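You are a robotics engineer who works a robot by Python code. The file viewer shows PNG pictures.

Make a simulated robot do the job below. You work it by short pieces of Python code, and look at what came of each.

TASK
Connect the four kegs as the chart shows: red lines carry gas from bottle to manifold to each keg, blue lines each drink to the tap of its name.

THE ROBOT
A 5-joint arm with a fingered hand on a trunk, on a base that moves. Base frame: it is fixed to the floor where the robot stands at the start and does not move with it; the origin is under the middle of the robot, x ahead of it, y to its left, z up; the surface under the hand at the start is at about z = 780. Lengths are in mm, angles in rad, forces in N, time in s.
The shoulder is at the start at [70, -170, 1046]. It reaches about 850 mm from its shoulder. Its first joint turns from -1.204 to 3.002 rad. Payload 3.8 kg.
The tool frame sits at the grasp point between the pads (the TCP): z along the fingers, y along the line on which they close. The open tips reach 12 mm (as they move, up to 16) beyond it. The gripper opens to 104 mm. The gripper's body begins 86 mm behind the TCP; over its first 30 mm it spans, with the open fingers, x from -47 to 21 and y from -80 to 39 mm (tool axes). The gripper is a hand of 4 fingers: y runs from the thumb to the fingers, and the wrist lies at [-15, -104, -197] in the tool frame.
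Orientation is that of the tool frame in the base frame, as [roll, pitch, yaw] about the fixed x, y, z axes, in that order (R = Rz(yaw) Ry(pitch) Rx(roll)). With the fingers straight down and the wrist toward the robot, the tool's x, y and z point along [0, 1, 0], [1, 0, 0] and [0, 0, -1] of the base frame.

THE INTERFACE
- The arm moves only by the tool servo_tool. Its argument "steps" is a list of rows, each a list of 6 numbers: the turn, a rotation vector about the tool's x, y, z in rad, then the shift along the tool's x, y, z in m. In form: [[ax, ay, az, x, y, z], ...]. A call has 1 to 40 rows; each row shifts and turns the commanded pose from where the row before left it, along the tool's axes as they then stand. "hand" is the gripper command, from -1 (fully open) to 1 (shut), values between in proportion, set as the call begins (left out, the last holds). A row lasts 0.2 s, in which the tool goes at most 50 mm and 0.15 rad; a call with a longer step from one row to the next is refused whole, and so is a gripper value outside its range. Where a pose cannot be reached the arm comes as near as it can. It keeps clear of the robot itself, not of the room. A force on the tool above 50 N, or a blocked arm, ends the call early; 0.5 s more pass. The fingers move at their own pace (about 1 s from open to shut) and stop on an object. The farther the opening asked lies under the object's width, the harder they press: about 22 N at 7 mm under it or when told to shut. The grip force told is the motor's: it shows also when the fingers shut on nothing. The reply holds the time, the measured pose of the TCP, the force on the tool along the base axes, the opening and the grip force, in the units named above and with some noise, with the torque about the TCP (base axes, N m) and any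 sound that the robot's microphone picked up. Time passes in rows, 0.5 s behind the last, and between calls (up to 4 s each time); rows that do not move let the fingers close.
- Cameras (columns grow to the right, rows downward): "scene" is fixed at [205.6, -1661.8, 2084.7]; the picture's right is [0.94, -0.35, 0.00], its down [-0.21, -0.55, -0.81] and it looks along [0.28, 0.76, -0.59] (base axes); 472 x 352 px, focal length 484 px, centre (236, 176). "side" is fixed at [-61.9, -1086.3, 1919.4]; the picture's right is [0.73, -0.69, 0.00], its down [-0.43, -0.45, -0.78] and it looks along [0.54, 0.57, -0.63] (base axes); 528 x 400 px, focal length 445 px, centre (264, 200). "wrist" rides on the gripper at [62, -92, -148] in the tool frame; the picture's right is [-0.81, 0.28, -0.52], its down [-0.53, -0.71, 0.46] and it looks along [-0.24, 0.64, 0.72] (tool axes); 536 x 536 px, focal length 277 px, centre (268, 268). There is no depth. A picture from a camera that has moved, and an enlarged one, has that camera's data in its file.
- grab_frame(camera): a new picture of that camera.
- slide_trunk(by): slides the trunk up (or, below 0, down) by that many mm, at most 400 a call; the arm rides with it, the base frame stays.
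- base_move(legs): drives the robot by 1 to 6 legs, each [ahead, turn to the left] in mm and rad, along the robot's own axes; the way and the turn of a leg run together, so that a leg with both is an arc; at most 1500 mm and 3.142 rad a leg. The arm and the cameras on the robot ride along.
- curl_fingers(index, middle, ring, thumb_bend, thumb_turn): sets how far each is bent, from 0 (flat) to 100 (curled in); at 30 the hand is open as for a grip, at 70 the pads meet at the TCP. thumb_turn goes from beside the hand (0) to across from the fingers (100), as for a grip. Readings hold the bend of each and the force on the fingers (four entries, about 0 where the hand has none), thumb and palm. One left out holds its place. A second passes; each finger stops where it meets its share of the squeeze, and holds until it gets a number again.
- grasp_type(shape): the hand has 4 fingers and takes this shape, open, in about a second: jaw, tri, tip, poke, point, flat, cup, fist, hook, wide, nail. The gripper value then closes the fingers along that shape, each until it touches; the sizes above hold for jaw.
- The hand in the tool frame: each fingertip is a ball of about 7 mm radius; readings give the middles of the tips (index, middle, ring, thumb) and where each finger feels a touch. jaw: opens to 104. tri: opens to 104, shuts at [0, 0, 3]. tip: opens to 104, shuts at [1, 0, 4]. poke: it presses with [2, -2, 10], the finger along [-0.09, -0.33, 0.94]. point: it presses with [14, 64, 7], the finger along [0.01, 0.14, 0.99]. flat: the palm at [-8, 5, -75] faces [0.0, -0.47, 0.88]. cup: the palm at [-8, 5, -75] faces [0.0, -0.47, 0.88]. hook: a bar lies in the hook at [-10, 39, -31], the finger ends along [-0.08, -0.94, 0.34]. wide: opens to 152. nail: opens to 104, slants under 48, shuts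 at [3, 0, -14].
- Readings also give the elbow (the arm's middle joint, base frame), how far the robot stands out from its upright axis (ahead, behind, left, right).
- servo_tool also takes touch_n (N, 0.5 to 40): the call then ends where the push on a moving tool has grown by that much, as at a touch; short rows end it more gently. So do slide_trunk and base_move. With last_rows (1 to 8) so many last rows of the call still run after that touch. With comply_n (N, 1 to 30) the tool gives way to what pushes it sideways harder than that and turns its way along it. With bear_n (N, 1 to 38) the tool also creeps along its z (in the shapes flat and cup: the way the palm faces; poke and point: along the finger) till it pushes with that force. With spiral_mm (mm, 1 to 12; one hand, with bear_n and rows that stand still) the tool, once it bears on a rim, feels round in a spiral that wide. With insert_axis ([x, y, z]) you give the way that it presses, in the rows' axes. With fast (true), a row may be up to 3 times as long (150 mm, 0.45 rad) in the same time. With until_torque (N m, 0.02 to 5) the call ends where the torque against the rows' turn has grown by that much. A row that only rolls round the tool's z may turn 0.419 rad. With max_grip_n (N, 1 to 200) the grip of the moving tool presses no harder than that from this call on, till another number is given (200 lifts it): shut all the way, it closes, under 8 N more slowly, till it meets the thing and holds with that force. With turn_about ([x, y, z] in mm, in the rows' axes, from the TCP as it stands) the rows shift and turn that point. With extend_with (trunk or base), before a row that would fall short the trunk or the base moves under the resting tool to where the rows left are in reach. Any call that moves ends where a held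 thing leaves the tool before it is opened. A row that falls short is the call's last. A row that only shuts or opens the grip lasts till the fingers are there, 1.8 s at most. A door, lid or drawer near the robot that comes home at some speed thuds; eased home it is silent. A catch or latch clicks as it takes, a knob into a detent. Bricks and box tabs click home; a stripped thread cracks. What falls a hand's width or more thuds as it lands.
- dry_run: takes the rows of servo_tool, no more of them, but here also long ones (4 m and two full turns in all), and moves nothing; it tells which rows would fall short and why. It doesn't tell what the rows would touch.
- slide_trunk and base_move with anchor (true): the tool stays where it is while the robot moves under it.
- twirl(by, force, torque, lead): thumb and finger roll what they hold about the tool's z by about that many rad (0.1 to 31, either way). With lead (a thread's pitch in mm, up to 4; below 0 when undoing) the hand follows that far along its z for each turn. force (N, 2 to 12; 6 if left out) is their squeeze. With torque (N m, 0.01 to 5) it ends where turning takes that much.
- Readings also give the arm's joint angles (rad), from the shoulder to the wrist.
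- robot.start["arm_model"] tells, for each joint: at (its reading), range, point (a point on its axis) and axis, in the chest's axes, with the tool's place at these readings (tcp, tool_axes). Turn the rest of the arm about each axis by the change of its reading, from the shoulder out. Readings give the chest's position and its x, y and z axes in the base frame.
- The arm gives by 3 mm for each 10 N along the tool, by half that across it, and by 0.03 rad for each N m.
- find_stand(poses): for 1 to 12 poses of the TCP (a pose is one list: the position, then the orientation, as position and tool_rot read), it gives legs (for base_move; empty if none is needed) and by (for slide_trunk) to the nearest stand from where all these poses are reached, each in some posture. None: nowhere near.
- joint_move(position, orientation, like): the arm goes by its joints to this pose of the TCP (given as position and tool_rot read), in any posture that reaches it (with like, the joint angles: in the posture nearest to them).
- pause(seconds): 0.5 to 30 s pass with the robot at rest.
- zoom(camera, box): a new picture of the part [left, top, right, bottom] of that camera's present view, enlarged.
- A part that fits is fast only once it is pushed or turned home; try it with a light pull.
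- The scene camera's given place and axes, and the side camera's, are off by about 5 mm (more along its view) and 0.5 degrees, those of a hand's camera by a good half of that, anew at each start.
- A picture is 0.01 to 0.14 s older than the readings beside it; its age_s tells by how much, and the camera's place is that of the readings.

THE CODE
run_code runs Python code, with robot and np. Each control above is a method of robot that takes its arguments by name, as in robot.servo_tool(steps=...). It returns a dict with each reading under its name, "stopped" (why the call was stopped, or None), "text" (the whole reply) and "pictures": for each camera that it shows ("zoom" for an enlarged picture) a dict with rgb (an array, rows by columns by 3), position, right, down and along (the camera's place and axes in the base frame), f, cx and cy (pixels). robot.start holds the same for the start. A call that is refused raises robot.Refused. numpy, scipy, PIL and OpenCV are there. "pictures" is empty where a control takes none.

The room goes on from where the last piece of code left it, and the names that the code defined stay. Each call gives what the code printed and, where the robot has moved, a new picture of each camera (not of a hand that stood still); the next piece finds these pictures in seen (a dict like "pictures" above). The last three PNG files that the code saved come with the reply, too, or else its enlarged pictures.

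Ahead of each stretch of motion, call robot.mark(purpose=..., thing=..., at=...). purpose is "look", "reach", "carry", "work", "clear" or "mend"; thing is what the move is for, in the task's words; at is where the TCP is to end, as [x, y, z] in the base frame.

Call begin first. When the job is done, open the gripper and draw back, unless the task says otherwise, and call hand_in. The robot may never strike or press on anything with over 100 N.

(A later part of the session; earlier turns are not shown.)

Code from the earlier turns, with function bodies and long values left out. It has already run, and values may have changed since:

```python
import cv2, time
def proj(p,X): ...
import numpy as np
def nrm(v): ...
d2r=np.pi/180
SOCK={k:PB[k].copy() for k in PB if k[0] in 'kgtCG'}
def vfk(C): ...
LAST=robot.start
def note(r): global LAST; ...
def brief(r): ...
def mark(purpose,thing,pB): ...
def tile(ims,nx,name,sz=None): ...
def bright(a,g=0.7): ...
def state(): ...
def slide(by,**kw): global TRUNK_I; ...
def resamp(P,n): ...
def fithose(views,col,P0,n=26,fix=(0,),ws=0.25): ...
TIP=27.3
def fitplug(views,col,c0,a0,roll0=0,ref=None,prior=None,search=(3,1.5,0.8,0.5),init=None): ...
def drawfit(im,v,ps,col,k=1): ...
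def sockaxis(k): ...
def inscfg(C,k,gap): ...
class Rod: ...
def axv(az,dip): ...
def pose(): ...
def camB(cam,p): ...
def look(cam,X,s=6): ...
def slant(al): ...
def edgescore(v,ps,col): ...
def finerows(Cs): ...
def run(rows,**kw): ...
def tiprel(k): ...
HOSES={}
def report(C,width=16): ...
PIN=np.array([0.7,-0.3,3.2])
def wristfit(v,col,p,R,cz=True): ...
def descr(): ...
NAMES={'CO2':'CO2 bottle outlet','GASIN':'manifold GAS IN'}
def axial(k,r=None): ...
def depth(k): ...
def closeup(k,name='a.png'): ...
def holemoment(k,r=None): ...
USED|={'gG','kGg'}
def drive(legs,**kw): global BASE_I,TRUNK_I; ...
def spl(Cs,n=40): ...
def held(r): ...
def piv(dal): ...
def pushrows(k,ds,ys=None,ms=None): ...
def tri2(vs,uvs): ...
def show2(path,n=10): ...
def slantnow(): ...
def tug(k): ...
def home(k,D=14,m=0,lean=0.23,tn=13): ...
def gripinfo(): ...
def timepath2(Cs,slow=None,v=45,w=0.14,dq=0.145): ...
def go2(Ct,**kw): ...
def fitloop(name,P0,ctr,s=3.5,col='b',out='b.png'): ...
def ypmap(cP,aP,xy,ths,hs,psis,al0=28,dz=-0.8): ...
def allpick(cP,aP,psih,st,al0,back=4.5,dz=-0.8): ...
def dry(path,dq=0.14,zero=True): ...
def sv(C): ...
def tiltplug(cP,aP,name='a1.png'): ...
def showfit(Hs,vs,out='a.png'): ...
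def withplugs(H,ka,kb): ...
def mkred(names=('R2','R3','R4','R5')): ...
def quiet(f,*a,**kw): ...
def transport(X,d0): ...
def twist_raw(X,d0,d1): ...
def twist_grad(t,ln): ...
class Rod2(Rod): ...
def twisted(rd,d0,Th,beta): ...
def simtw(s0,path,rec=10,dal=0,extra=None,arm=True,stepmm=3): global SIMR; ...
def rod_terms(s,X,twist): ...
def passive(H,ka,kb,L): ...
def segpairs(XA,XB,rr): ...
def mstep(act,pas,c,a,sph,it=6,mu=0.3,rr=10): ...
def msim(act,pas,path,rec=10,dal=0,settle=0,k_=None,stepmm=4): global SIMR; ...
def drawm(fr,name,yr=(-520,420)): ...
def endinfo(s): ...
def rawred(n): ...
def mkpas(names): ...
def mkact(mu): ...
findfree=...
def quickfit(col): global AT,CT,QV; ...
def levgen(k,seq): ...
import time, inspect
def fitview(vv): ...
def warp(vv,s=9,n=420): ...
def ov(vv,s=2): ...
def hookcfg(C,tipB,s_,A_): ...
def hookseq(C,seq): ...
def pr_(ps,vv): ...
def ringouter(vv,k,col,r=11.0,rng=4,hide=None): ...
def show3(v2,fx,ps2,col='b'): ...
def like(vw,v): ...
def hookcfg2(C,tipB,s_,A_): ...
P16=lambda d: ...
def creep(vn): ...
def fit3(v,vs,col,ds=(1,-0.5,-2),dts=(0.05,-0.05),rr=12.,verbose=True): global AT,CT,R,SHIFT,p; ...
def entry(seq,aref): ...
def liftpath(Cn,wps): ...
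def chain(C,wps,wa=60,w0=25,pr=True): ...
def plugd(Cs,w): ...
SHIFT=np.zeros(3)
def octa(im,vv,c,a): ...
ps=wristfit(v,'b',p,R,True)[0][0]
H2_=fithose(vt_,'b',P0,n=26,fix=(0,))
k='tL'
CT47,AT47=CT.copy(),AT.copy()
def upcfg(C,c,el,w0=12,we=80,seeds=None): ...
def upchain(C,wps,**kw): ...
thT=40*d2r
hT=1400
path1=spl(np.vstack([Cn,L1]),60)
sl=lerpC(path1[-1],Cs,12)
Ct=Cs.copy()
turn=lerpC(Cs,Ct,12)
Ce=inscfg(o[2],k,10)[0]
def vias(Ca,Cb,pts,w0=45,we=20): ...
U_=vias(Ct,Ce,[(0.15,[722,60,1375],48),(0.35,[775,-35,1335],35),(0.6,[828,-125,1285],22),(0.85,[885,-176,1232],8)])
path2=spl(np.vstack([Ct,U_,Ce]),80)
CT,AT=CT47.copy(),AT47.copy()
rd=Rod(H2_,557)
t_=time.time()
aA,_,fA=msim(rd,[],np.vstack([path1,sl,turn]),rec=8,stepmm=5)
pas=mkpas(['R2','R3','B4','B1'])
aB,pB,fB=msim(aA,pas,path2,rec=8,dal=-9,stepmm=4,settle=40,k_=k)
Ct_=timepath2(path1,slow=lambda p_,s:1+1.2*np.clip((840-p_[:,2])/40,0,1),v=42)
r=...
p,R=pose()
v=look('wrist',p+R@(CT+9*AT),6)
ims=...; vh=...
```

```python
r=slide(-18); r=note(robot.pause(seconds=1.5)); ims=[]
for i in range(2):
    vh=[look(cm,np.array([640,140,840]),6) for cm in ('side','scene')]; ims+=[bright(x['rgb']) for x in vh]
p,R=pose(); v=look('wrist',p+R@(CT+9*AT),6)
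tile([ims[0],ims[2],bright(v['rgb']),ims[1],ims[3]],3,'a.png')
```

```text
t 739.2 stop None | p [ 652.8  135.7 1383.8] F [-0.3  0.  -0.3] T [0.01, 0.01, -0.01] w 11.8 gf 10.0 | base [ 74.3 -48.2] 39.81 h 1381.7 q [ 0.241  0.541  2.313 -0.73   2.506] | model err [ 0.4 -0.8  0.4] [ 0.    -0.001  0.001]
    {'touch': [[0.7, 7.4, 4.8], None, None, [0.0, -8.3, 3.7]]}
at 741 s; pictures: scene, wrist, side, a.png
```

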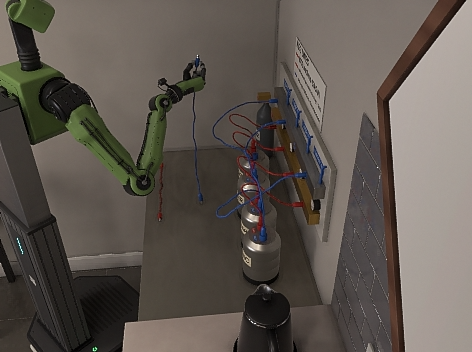

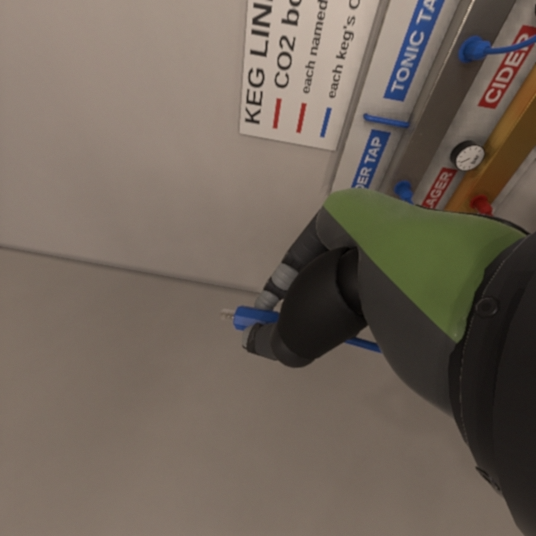

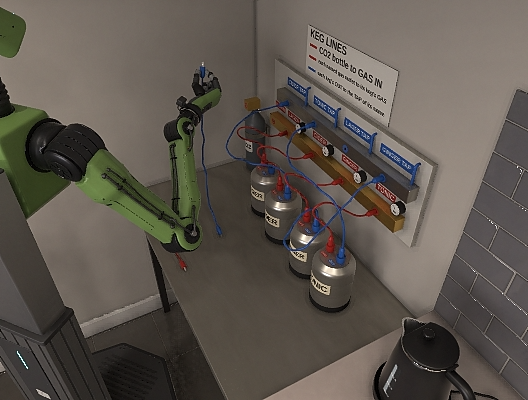

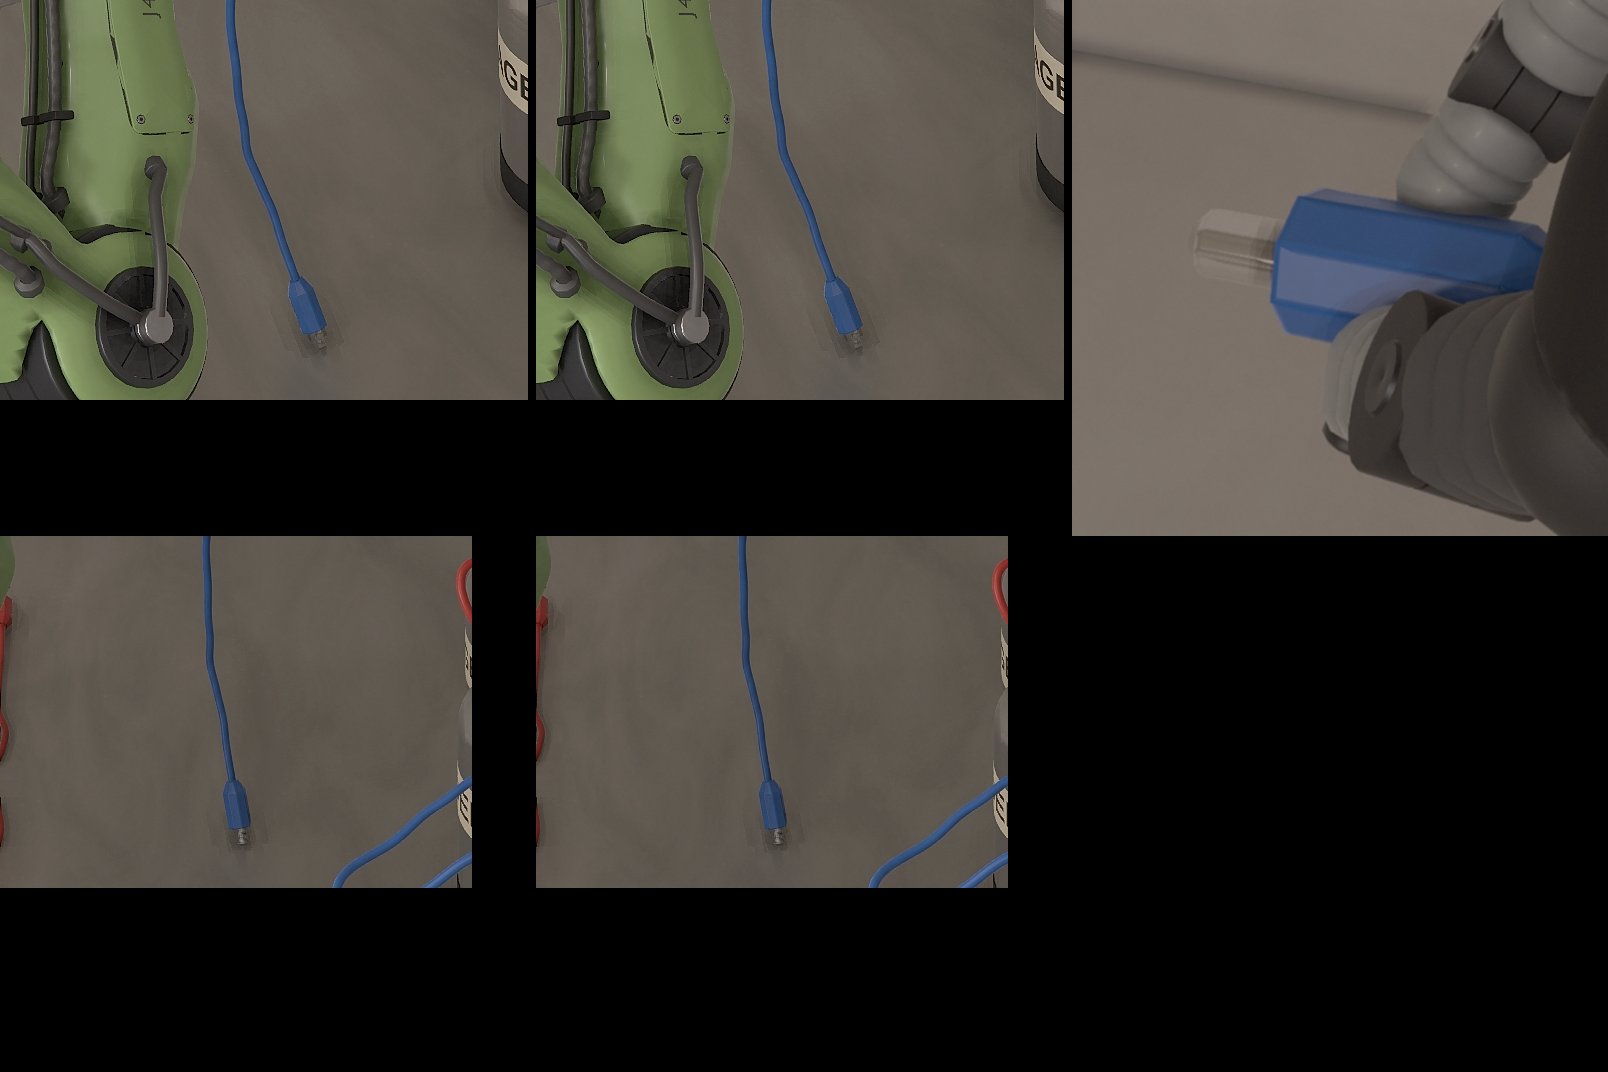

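```python
p,R=pose(); res=[]
for s_ in (40,50,60):
    AT=slant(s_); CT=PIN+3*AT; ps=wristfit(v,'b',p,R,True)[0][0]; res.append((edgescore(v,ps,'b'),ps)); a_=R.T@ps[1]; print('%.2f'%res[-1][0],(R.T@(ps[0]-p)).round(1),a_.round(2),np.degrees(np.arctan2(a_[2],a_[0])).round(1),'roll %.0f'%(ps[4]/d2r))
ps=max(res,key=lambda o:o[0])[1]; CT=R.T@(ps[0]-p); AT=R.T@ps[1]; gripinfo(); print(R@AT,LAST['fingertips'])
tl=tri2(vh,[(296,280),(233,245)]); tp_=tri2(vh,[(321,347),(243,308)]); print(tl,tp_,nrm(tp_-tl))
im=bright(v['rgb']); drawfit(im,v,ps,'b'); tile([im],1,'a.png')
```

```text
0.89 [ 1.4 -0.1  5.6] [0.72 0.06 0.7 ] 44.2 roll -2
0.89 [ 1.4 -0.1  5.6] [0.71 0.06 0.7 ] 44.3 roll -2
0.89 [ 1.3 -0.1  5.8] [0.72 0.06 0.69] 43.7 roll -2
[ 1.6 -0.5  5.1] pinch beyond axis -0.7 back 2.0
[0.24020742 0.29515208 0.92476248] [[1.4, 11.4, 3.8], [-9.3, -1.5, -58.6], [-24.4, -4.0, -65.9], [-0.8, -13.7, 3.0]]
[633.94778867  80.02957541 823.23467484] [638.08830695  58.11134165 783.04510907] [ 0.09008039 -0.47684923 -0.8743571 ]
at 741 s; pictures: a.png
```

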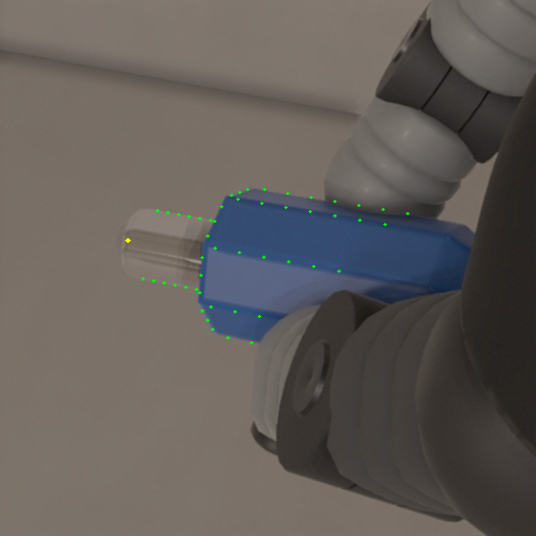

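```python
Cn=state(); c0=p+R@CT; a0=R@AT; CT44,AT44=CT.copy(),AT.copy()
Hh=np.array([c0-26*a0,c0-26*a0+[-8,-9,-80],[640,128,1150],[636,122,1000],[633,112,900],[634,95,855],tl]); 
rdN=Rod(resamp(Hh,26),557); rdN.X[-3]=tl+21.5*nrm(tp_-tl); rdN.X[-2]=tl+35*nrm(tp_-tl); rdN.X[-1]=tl+47*nrm(tp_-tl); rdN.mu=0.6; rdN.rest(c0,a0,None,n=15); print(endinfo(rdN))
CT,AT=piv(36-slantnow()); Ce=inscfg(np.r_[Cn[:4],Ce[4:]],k,10)[0]; CT,AT=CT44.copy(),AT44.copy()
cands={'A':[(0.15,[722,60,1375],48),(0.35,[775,-35,1335],35),(0.6,[828,-125,1285],22),(0.85,[885,-176,1232],8)],
'B':[(0.1,[685,85,1399],58),(0.22,[722,15,1392],50),(0.4,[770,-70,1355],36),(0.62,[825,-145,1295],22),(0.85,[885,-180,1234],8)]}
PP={}
for n_,w_ in cands.items():
    PP[n_]=spl(np.vstack([Cn,vias(Cn,Ce,w_),Ce]),80); print(n_,report(PP[n_],12),'sv %.2f'%min(sv(C) for C in PP[n_]))
    for mu in (0.3,0.7):
        rdN.mu=mu; aB,pB,fB=msim(rdN,pas,PP[n_],rec=7,dal=-8,stepmm=5,settle=20,k_=k); print(mu,endinfo(aB),[(f[0][-3].round()[:2].tolist(),int(np.degrees(np.arctan2(*(f[0][-1]-f[0][-3])[1::-1])))) for f in fB])
show2(PP['B'],8)
```

```text
free end [634.  70. 805.] heading -72 dip 58
A fing 32@79 hand 85@79 arm 169@79 body 393@0 self 179@0 cam 90@0 hose 59@71 jlim 0.19 sv 0.19
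tq y [0.08 0.2  0.25 0.32 0.39 0.44 0.33] |tq| [0.09 0.2  0.25 0.32 0.39 0.44 0.34] max 0.44 stretch 1.4
0.3 free end [660.  11. 794.] heading 118 dip 25 [([634.0, 71.0], -72), ([647.0, 69.0], -125), ([648.0, 43.0], 126), ([646.0, 39.0], 115), ([646.0, 37.0], 112), ([647.0, 36.0], 113), ([648.0, 34.0], 114), ([660.0, 11.0], 117)]
tq y [0.08 0.2  0.25 0.32 0.39 0.44 0.33] |tq| [0.09 0.2  0.25 0.32 0.39 0.44 0.34] max 0.44 stretch 1.5
0.7 free end [657.  22. 795.] heading 118 dip 27 [([634.0, 71.0], -72), ([647.0, 69.0], -125), ([648.0, 44.0], 126), ([647.0, 39.0], 114), ([646.0, 37.0], 112), ([647.0, 36.0], 113), ([648.0, 36.0], 114), ([657.0, 22.0], 118)]
B fing 32@79 hand 85@79 arm 169@79 body 393@0 self 179@0 cam 90@8 hose 60@72 jlim 0.14 sv 0.16
tq y [0.08 0.22 0.34 0.37 0.41 0.43 0.32] |tq| [0.09 0.22 0.34 0.38 0.42 0.43 0.33] max 0.44 stretch 2.8
0.3 free end [663.  13. 794.] heading 117 dip 25 [([634.0, 71.0], -72), ([642.0, 55.0], 151), ([651.0, 41.0], 122), ([653.0, 31.0], 110), ([655.0, 24.0], 108), ([657.0, 21.0], 111), ([658.0, 21.0], 112), ([663.0, 13.0], 117)]
tq y [0.08 0.22 0.35 0.39 0.42 0.44 0.33] |tq| [0.09 0.22 0.36 0.4  0.43 0.45 0.34] max 0.45 stretch 3.0
0.7 free end [658.  22. 795.] heading 118 dip 27 [([634.0, 71.0], -72), ([642.0, 55.0], 151), ([647.0, 45.0], 123), ([649.0, 37.0], 112), ([651.0, 32.0], 110), ([653.0, 29.0], 112), ([653.0, 28.0], 113), ([658.0, 22.0], 117)]
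[ 654.  141. 1387.] [0.24 0.3  0.92] [ 0.24  0.54  2.31 -0.73  2.51] y [ 0.98 -0.14 -0.15] clr 105
[ 684.   99. 1398.] [0.26 0.47 0.84] [ 0.27  0.81  2.36 -0.96  2.51] y [ 0.94 -0.33 -0.03] clr 105
[ 719.   48. 1398.] [0.39 0.56 0.73] [ 0.3   0.98  2.37 -1.22  2.46] y [ 0.84 -0.55  0.05] clr 105
[ 751.  -11. 1381.] [0.59 0.54 0.61] [ 0.33  1.05  2.34 -1.49  2.38] y [ 0.68 -0.73  0.08] clr 105
[ 787.  -79. 1345.] [0.8  0.42 0.43] [ 0.36  1.06  2.23 -1.72  2.27] y [ 0.48 -0.87  0.09] clr 105
[ 830. -140. 1297.] [0.95 0.23 0.22] [ 0.44  1.01  1.98 -1.82  2.15] y [ 0.29 -0.96  0.05] clr 105
[ 877. -176. 1245.] [1.   0.06 0.  ] [ 0.63  0.9   1.61 -1.83  2.05] y [ 0.12 -0.99 -0.09] clr 81
[ 926. -186. 1203.] [ 0.99  0.03 -0.14] [ 0.84  0.82  1.18 -1.69  1.96] y [ 0.06 -0.97 -0.22] clr 32
at 741 s; pictures: none, as the robot has not moved
```

```python
mark('carry','the Lager drink line to the Lager tap',vfk(Ce)[0][0])
Ct_=timepath2(PP['B'],slow=lambda p_,s:1+0.35*(s<0.45),v=36); Xw=SOCK[k]-[18,0,0]; CT,AT=piv(36-slantnow())
r=go2(Ct_)
v=look('wrist',Xw,4.2); vs=[look(cm,Xw,14) for cm in ('scene','side')]
tile([bright(v['rgb'])]+[bright(x['rgb']) for x in vs],3,'a.png')
```

```text
t 745.9 stop None | p [ 920.7 -187.8 1206.2] F [0.8 0.4 0.5] T [-0.02, 0.01, 0.02] w 11.7 gf 9.9 | base [ 74.6 -48.3] 39.81 h 1381.7 q [ 0.834  0.824  1.192 -1.695  1.958] | model err [ 0.8 -0.1 -0.5] [ 0.002  0.    -0.   ]
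    {'touch': [[0.9, 8.0, 4.0], None, None, [-1.1, -7.5, 2.3]], "joints allow a turn about the tool's z of": [0.698, 0.0]}
   rows 21 dq [-0.63  -0.004  0.003  0.008 -0.007 -0.   ]
at 747 s; pictures: scene, wrist, side, a.png
```

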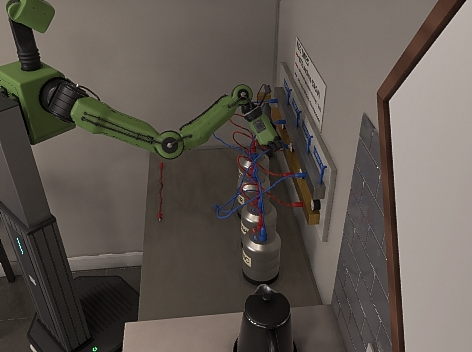

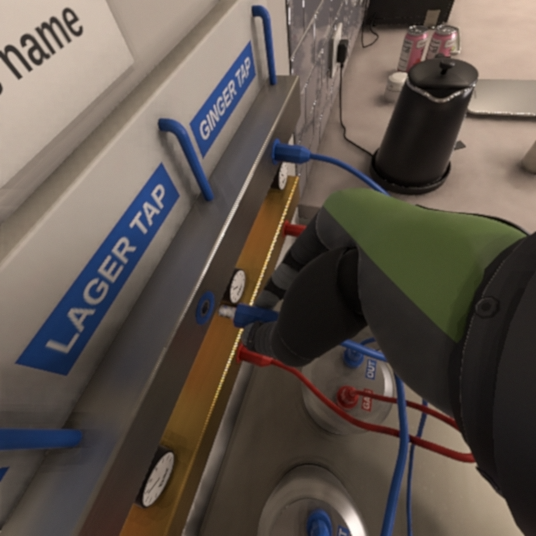

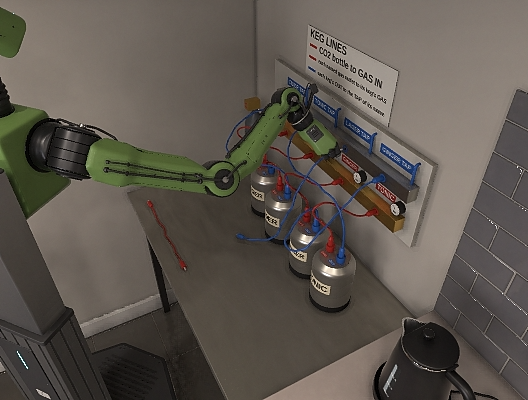

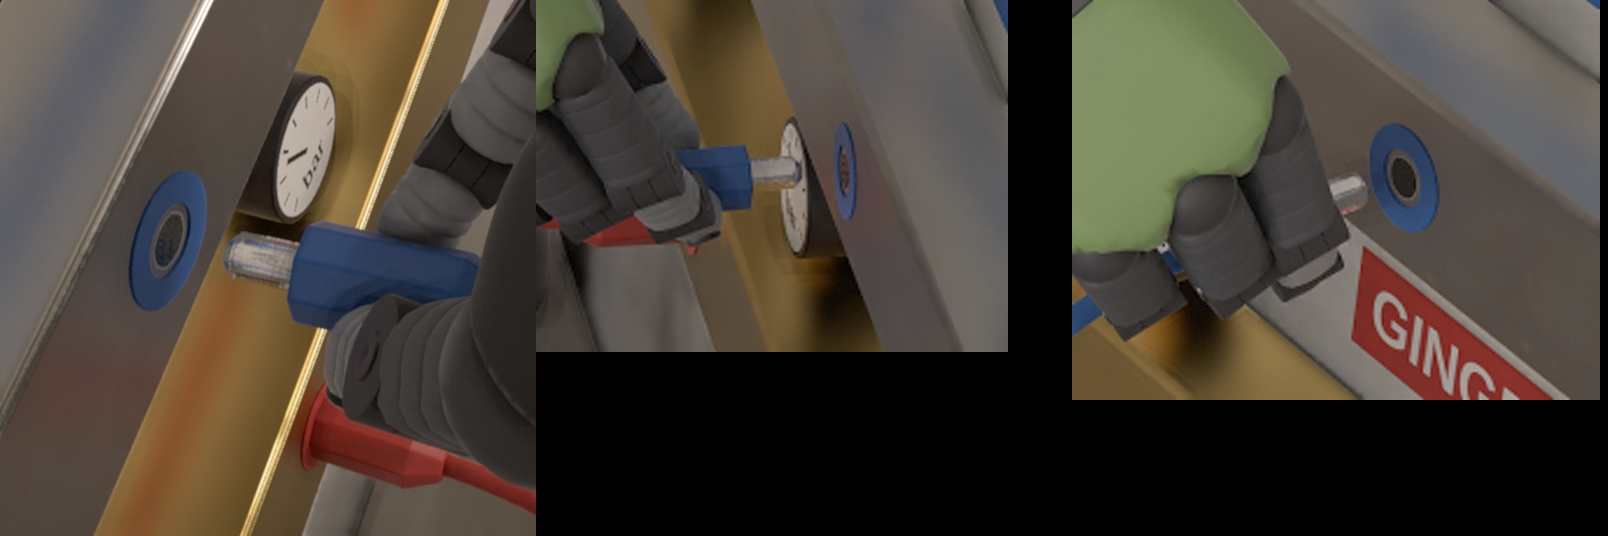

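```python
v2,fx,ps2=fit3(v,vs,'b',ds=(1.5,0,-1.5,-3)); print(descr(),SHIFT)
vl=like(camB('wrist',seen['wrist']),v2); vl,s_,g_,_=ringouter(vl,k,'b',12,3); CTs,ATs=CT.copy(),AT.copy()
psB=wristfit(vl,'b',p+s_,R,False)[0][0]; pr_(psB,[vl]); pr_(wristfit(v2,'b',p,R,False)[0][0],[v2])
```

```text
wrist tie [ 0.   0.3 -0.1] 1.99
[-0.29  0.1   0.05] 1.91
[ 0.2  -0.15  0.03] 1.98
code58:8: RuntimeWarning: invalid value encountered in scalar divide
  return (np.tanh(np.linalg.norm(G,axis=1)/0.2)*Wt).sum()/Wt.sum()
[0.97 0.58  nan] [1.7 0.5 5.8] [0.741 0.104 0.664] 41.9 tip-hole [-10.9  -2.   -3.1] [ 0.99 -0.03 -0.11]
[0.98 0.92  nan] [2.  0.1 5.3] [0.816 0.037 0.576] 35.2 tip-hole [-10.8  -0.7   1. ] [1.   0.01 0.02]
[0.97 0.89  nan] [2. 0. 5.] [0.796 0.051 0.603] 37.1 tip-hole [-11.   -0.8   0.2] [ 1.    0.01 -0.02]
in hand [1.7 0.5 5.8] slant 41.9 yaw 6.0 [ 0.04212453  0.26303513 -0.05749114]
[0.87] [1.7 0.5 6.1] [0.76  0.12  0.639] 40.0 tip-hole [-10.7  -2.6  -2.6] [ 1.   -0.05 -0.08] roll 4
[0.98] [1.7 0.6 6.1] [0.776 0.075 0.626] 38.9 tip-hole [-10.6  -1.6  -1.8] [ 1.   -0.01 -0.05] roll 5
at 747 s; pictures: a.png
```

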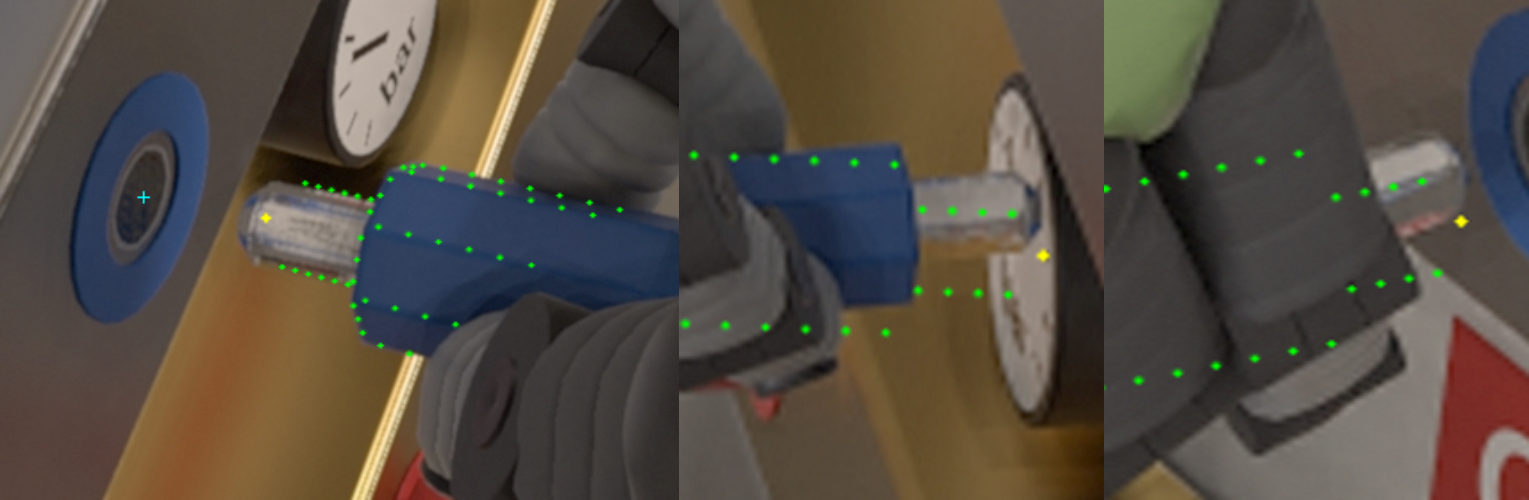

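```python
best=[]; los=nrm(ps2[0]+5*ps2[1]-v2['position'])
for s_,y_ in ((34,0.02),(35.5,0.04),(33,0.01)):
    a0=R@nrm(slant(s_)+[0,y_,0]); q=fitplug([v2,fx[0]],'b',p+R@np.array([2,0,5.1]),a0,ps2[4],ref=R[:,1],search=(0.8,0.6,0.4),prior=[3,3,3,0.1,0.2,0.15])[0]; pr_(q,[v2,fx[0]]); best.append((edgescore(v2,q,'b')+edgescore(fx[0],q,'b'),q))
ps2=max(best,key=lambda o:o[0])[1]; CT=R.T@(ps2[0]-p); AT=R.T@ps2[1]; show3(v2,fx,ps2); print(descr(),tiprel(k))
a=sockaxis(k); Cn=state(); pf,Rf=[x[0] for x in vfk(Cn)[:2]]; OFF=p-pf; AREF=Rf.T@a; s1=slantnow(); Ae=np.degrees(np.arctan2(AREF[2],AREF[0])); print(AREF,Ae)
ROWS={}
for dc in range(-2,15):
    ct,at=piv(-0.6*dc); lat=(pf+OFF+Rf@(ct+TIP*at)-SOCK[k])*[0,1,1]; se=s1-dc
    seq=[([-6.5,0,0]+0.4*lat,s1-0.75*dc),([-2.5,0,0],s1-0.9*dc),([0.2,0,0],se),([2,0,0],se)]+[([x,0,0],se+(Ae-se)*f) for x,f in ((3,0.25),(3.8,0.6),(4.8,1),(6,1),(7.5,1))]
    Cs=entry(seq,AREF); ROWS[dc]=(finerows(Cs),Cs)
print(np.round(np.array(ROWS[3][0])*[1,1,1,1000,1000,1000],2))
vT=vs[0]; PS=lambda d:proj(fx[0],p+R@(piv(-d)[0]+17*piv(-d)[1])); DPX=(PS(5)-PS(0))/5; u=PS(0).astype(int); print(DPX,u)
TPL=cv2.cvtColor(vT['rgb'],cv2.COLOR_RGB2LAB)[u[1]-34:u[1]+34,u[0]-32:u[0]+14].copy(); U0_=u-[32,34]
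def creep(vn):
    m=cv2.matchTemplate(cv2.cvtColor(vn['rgb'],cv2.COLOR_RGB2LAB)[U0_[1]-30:U0_[1]+98,U0_[0]-15:U0_[0]+61],TPL,cv2.TM_CCOEFF_NORMED); j=np.unravel_index(m.argmax(),m.shape); d=np.array([j[1]-15,j[0]-30])
    return d@DPX/(DPX@DPX),d,m.max()
print(creep(vT))
```

```text
[0.97 0.95] [2.1 0.1 5. ] [0.814 0.033 0.58 ] 35.5 tip-hole [-10.9  -0.5   1.1] [1.   0.02 0.01] roll 4
[0.97 0.95] [2.  0.  5.1] [0.816 0.037 0.577] 35.3 tip-hole [-10.9  -0.6   1.1] [1.   0.01 0.02] roll 4
[0.97 0.95] [2.1 0.1 5.1] [0.815 0.032 0.579] 35.4 tip-hole [-10.9  -0.5   1.2] [1.   0.02 0.02] roll 4
in hand [2.  0.  5.1] slant 35.3 yaw 2.1 (array([-10.9,  -0.6,   1.1]), array([1.   , 0.013, 0.017]))
[0.80786606 0.05649801 0.58665185] 35.98620186285692
[[ 0.01  0.    0.01  2.65  0.05  3.83]
 [ 0.01  0.    0.01  2.59  0.1   3.25]
 [ 0.01  0.    0.    2.09  0.15  1.72]
 [ 0.    0.    0.    1.45  0.1   1.06]
 [ 0.    0.    0.    1.08  0.06  0.19]
 [ 0.    0.    0.    1.03  0.05 -0.08]
 [ 0.    0.    0.    1.27  0.06 -0.03]
 [ 0.    0.    0.    0.97  0.07  0.71]
 [ 0.    0.    0.    1.21  0.09  0.88]]
[ 0.1173729  -0.97131759] [225 175]
(np.float64(0.0), array([0, 0]), np.float32(0.99999964))
at 747 s; pictures: a.png
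```

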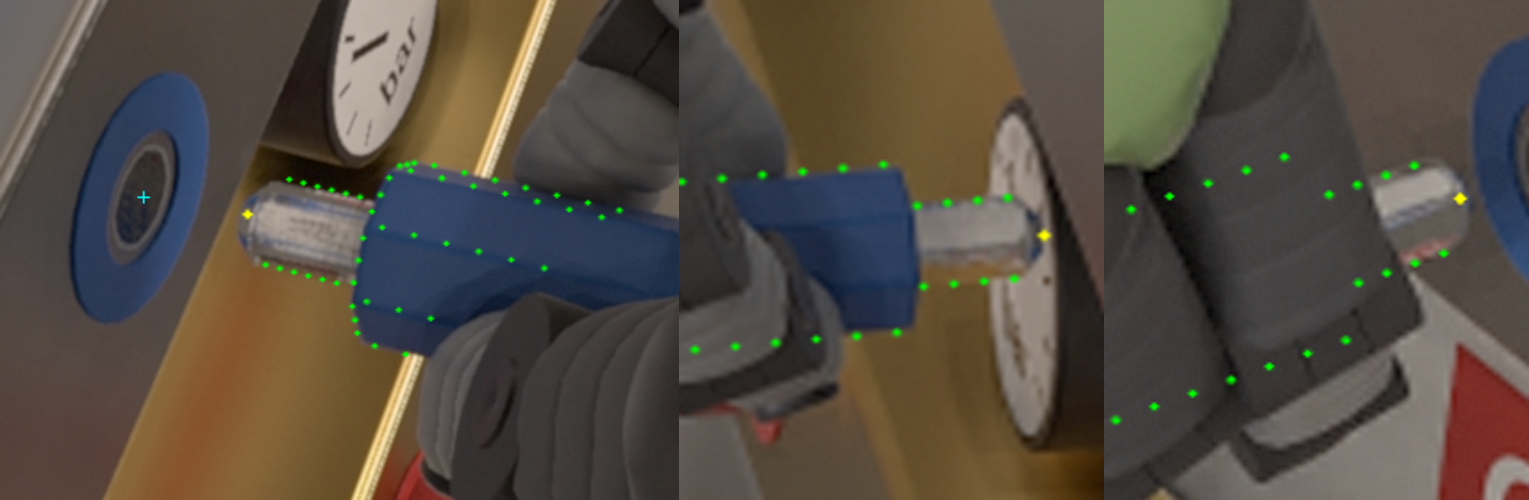

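```python
mark('work','press the plug into the '+NAMES[k],vfk(ROWS[0][1][-1])[0][0]+7*a)
vn=look('scene',Xw,14); dc,d_,sc=creep(vn); j=int(np.clip(round(dc+min(0.7*dc,3.5)),-2,14))
r=note(robot.servo_tool(steps=ROWS[j][0],touch_n=8)) if sc>0.55 else None
v=look('wrist',Xw+[8,0,0],5); vs=[look(cm,Xw,14) for cm in ('scene','side')]
print(dc,d_,sc,j); r and brief(r); tile([bright(vn['rgb']),bright(v['rgb']),bright(vs[0]['rgb'])],3,'a.png')
```

```text
1.2599459046944774 [ 2 -1] 0.9811959 2
t 749.2 stop None | p [ 938.1 -188.1 1206.5] F [-3.5 -1.2 -1.2] T [-0.02, 0.07, -0.03] w 10.4 gf 22.1 | base [ 73.2 -47.6] 39.8 h 1381.9 q [ 0.913  0.808  1.059 -1.618  1.941] | model err [ 1.4 -1.1  1.6] [ 0.001 -0.003  0.001]
    {'touch': [[1.5, 8.3, 4.2], None, None, [-1.4, -6.5, 1.4]], "joints allow a turn about the tool's z of": [0.175, 0.0]}
at 750 s; pictures: scene, wrist, side, a.png
```

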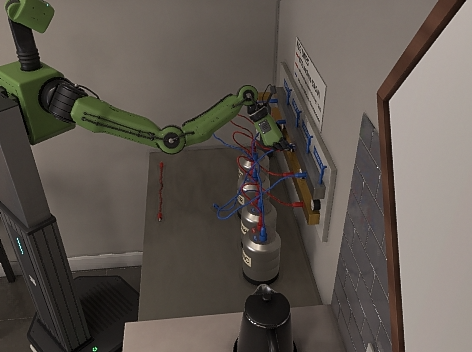

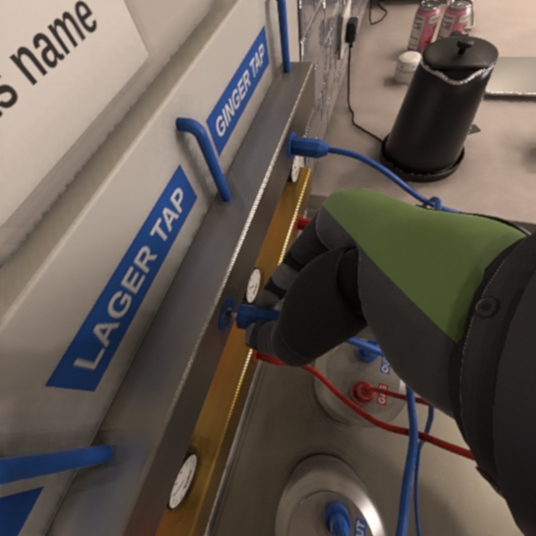

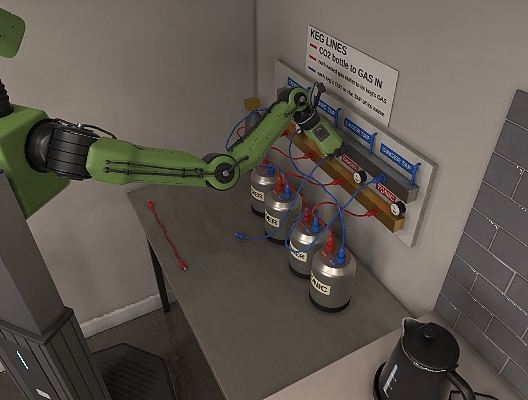

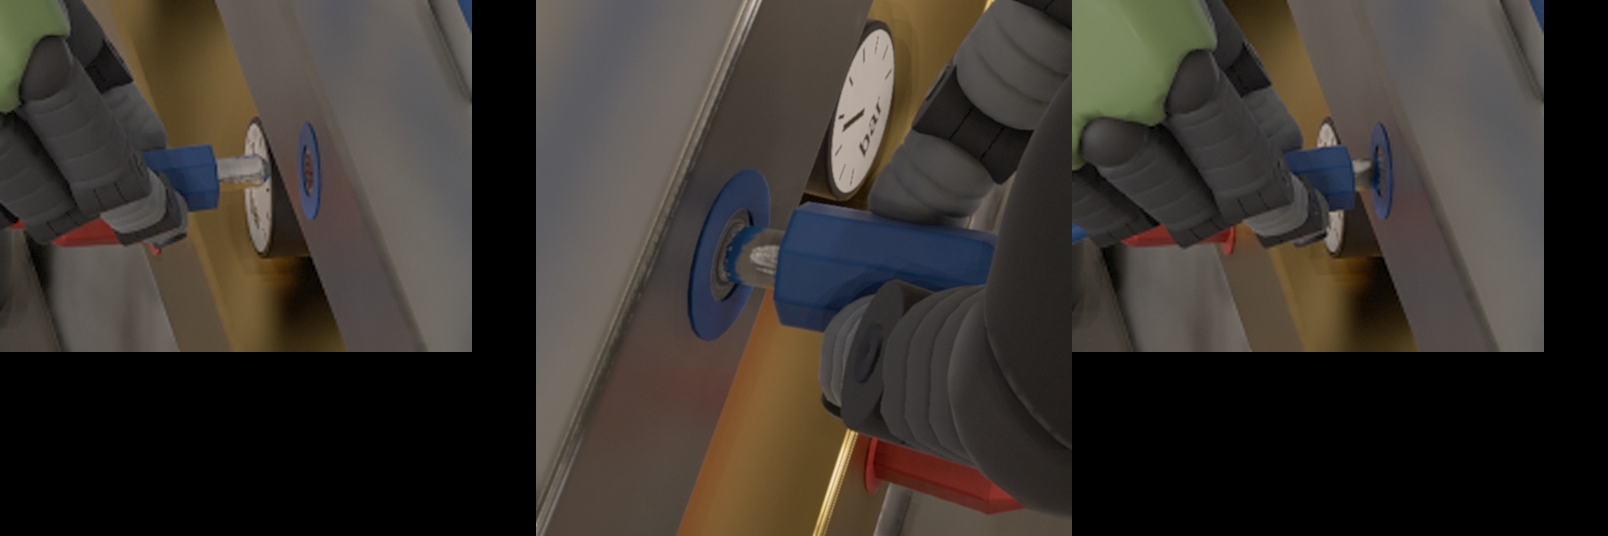

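```python
CT,AT=piv(36-slantnow()); CT=CT-1.0*AT; print(depth(k),holemoment(k))
def tug2(k):
    r=tug(k)
    if axial(k)<2 and not r['stopped']:
        r=run(pushrows(k,np.array([-1.2,-2.4]))); print('pull %.1f'%axial(k))
    return r
r=home(k,15.75,0.3,tn=14)
if r.get('heard')=='snap': tug2(k); USED.add(k)
closeup(k)
```

```text
6.0010964757479215 push 3.5 side(y) 1.3 side(m) 0.8 | moment about m 6 about y -21
t 751.6 stop None | p [ 947.4 -186.7 1207.9] F [-15.3  -2.4  -5.2] T [0.01, 0.18, -0.12] w 9.8 gf 21.8 | base [ 71.7 -48.5] 39.8 h 1382.6 q [ 0.997  0.792  0.932 -1.56   1.925] | model err [-1.4 -1.8  2.6] [ 0.001 -0.004 -0.003]
    {'touch': [[1.1, 9.2, 4.3], None, None, [-0.8, -7.8, 2.6]], "joints allow a turn about the tool's z of": [0.0, 0.0], 'heard': 'snap'}
heard snap depth 18.3 push 15.3 side(y) 3.3 side(m) 4.1 | moment about m 82 about y -28
t 753.2 stop None | p [ 945.3 -184.9 1205.8] F [ 6.  -1.1  1. ] T [-0.01, 0.0, -0.05] w 9.8 gf 22.6 | base [ 76.  -48.3] 39.83 h 1382.1 q [ 0.934  0.803  1.03  -1.595  1.943] | model err [ 0.3  0.3 -1.1] [-0.     0.003 -0.002]
    {'touch': [[1.4, 7.7, 4.4], None, None, [1.3, -7.3, 1.8]], "joints allow a turn about the tool's z of": [0.0, 0.0]}
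pull 6.0 depth 12.0 None
at 753 s; pictures: scene, wrist, side, a.png
```

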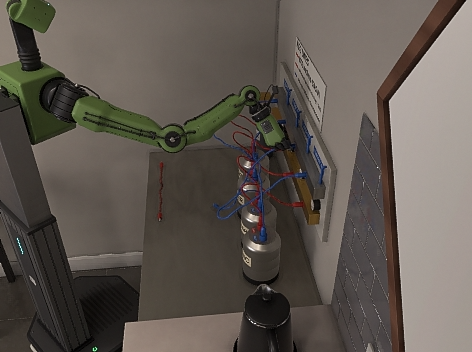

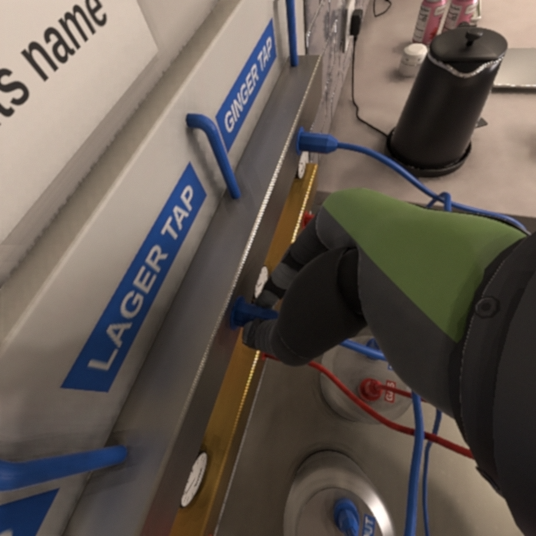

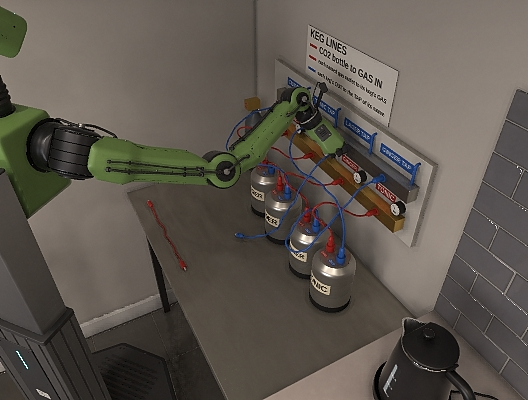

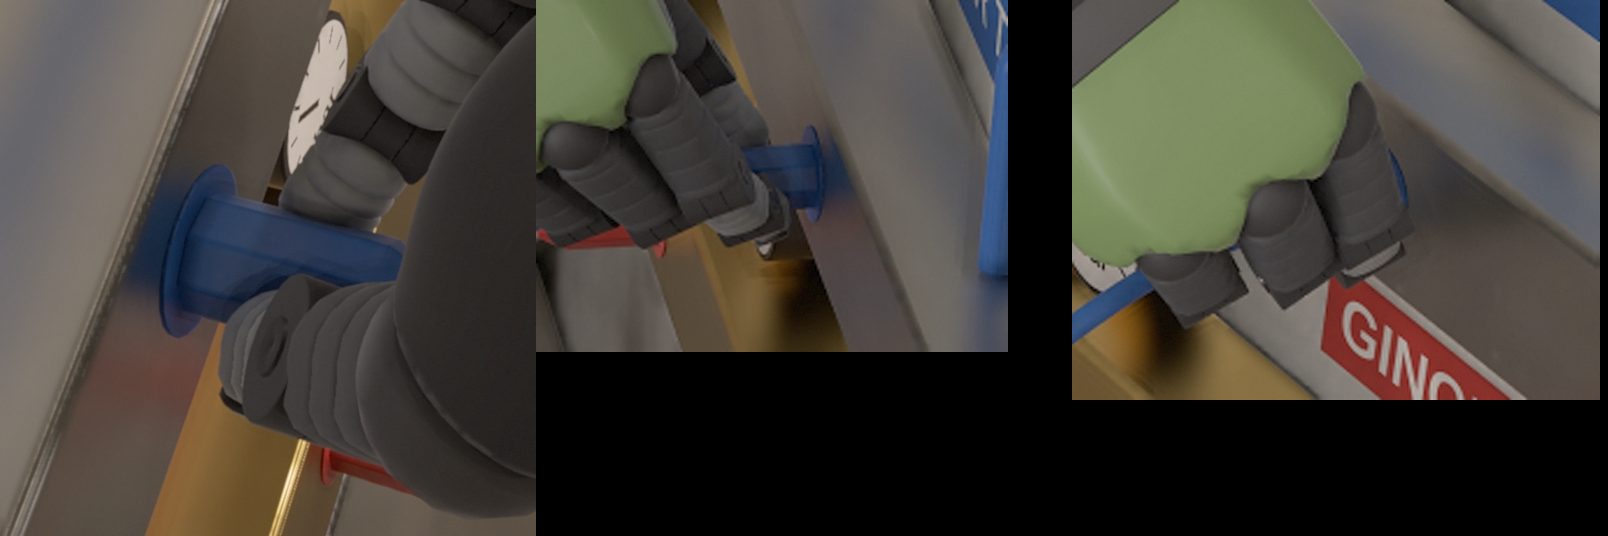

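```python
SHIFT=np.zeros(3)
cP,aP=findfree([690,0,795],axv(125,15))
vh=[look(cm,np.array([790,-90,1000]),3.0) for cm in ('side','scene')]
tile([cv2.resize(bright(x['rgb']),None,fx=1.5,fy=1.5,interpolation=cv2.INTER_CUBIC) for x in vh],2,'b.png')
```

```text
plug at [697.1  20.4 795.7] axis [-0.31   0.891 -0.332] heading 109.2 dip 19.4 mask fit [696.2  20.8 796. ]
at 753 s; pictures: a0.png, b.png
```

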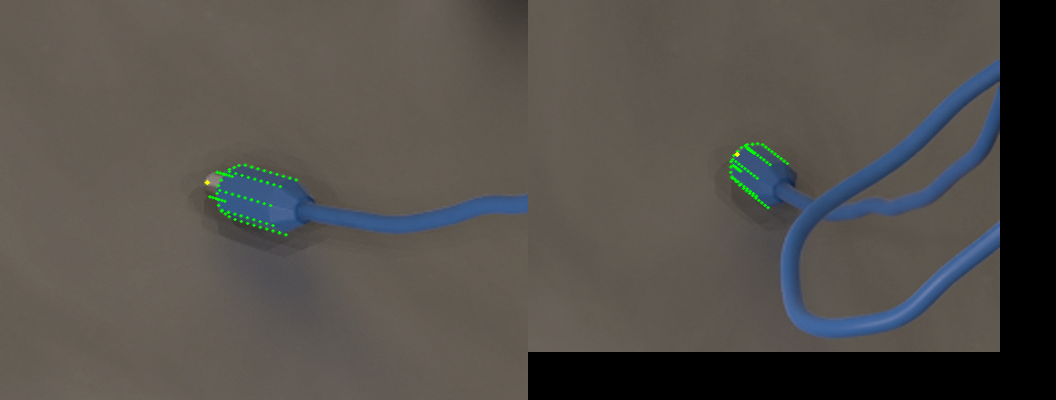

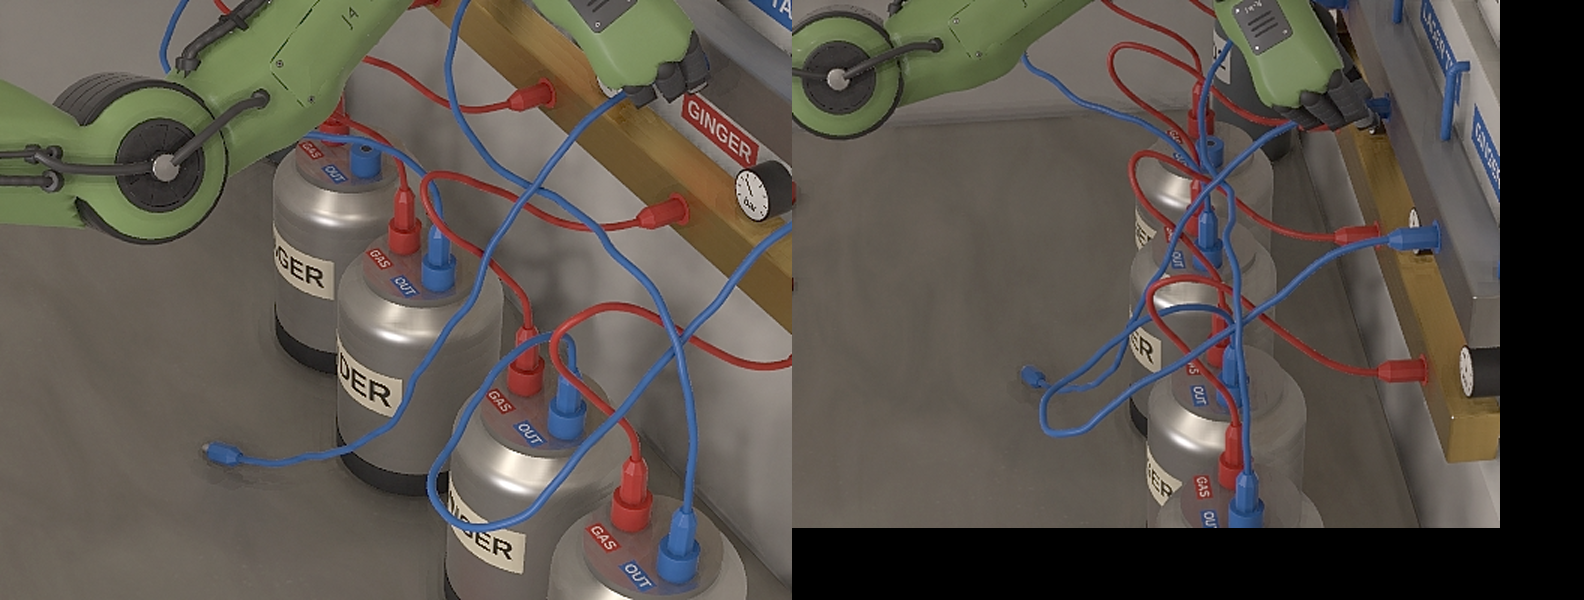

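```python
P0=np.array([cP-26*aP,[715,-45,822],[740,-100,870],[765,-145,950],[782,-175,1040],[800,-186,1110],[835,-188,1160],[880,-187,1192],[925,-186,1203]])
H2=fithose(vh,'b',P0,n=26,fix=(0,-1)); print(H2[::2].round().tolist(),np.linalg.norm(np.diff(H2,axis=0),axis=1).sum())
H1=fithose(vh,'b',pB[3].X[1:-3],n=26,fix=(0,-1)); print(H1[::3].round().tolist(),np.linalg.norm(np.diff(H1,axis=0),axis=1).sum())
showfit([H2,H1],vh,'a.png'); HOSES['B1']=H1
Cn=state(); xy=Cn[:2]
ypmap(cP,aP,xy,(40,44,48,52),(1060,1100,1140,1180,1220,1260),(104,109,114),al0=22,dz=-0.3)
```

```text
[[705.0, -3.0, 804.0], [718.0, -39.0, 826.0], [730.0, -71.0, 853.0], [742.0, -102.0, 882.0], [752.0, -129.0, 915.0], [761.0, -150.0, 952.0], [769.0, -161.0, 994.0], [778.0, -176.0, 1034.0], [795.0, -186.0, 1073.0], [808.0, -188.0, 1114.0], [831.0, -192.0, 1150.0], [862.0, -190.0, 1180.0], [902.0, -185.0, 1197.0]] 547.6547069095495
[[830.0, -386.0, 1026.0], [823.0, -392.0, 1091.0], [818.0, -375.0, 1148.0], [822.0, -316.0, 1173.0], [835.0, -254.0, 1161.0], [836.0, -189.0, 1148.0], [832.0, -122.0, 1144.0], [848.0, -57.0, 1165.0], [903.0, -19.0, 1195.0]] 568.9885788544258
                 1060            1100            1140            1180            1220            1260
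  40   p114 31/-1 c18   p104 22/0 c30               .               .               .               .
  44                .               .   p104 19/1 c30               .               .               .
  48                .               .               .   p114 12/3 c23               .               .
  52                .               .               .               .               .               .
at 753 s; pictures: a.png
```

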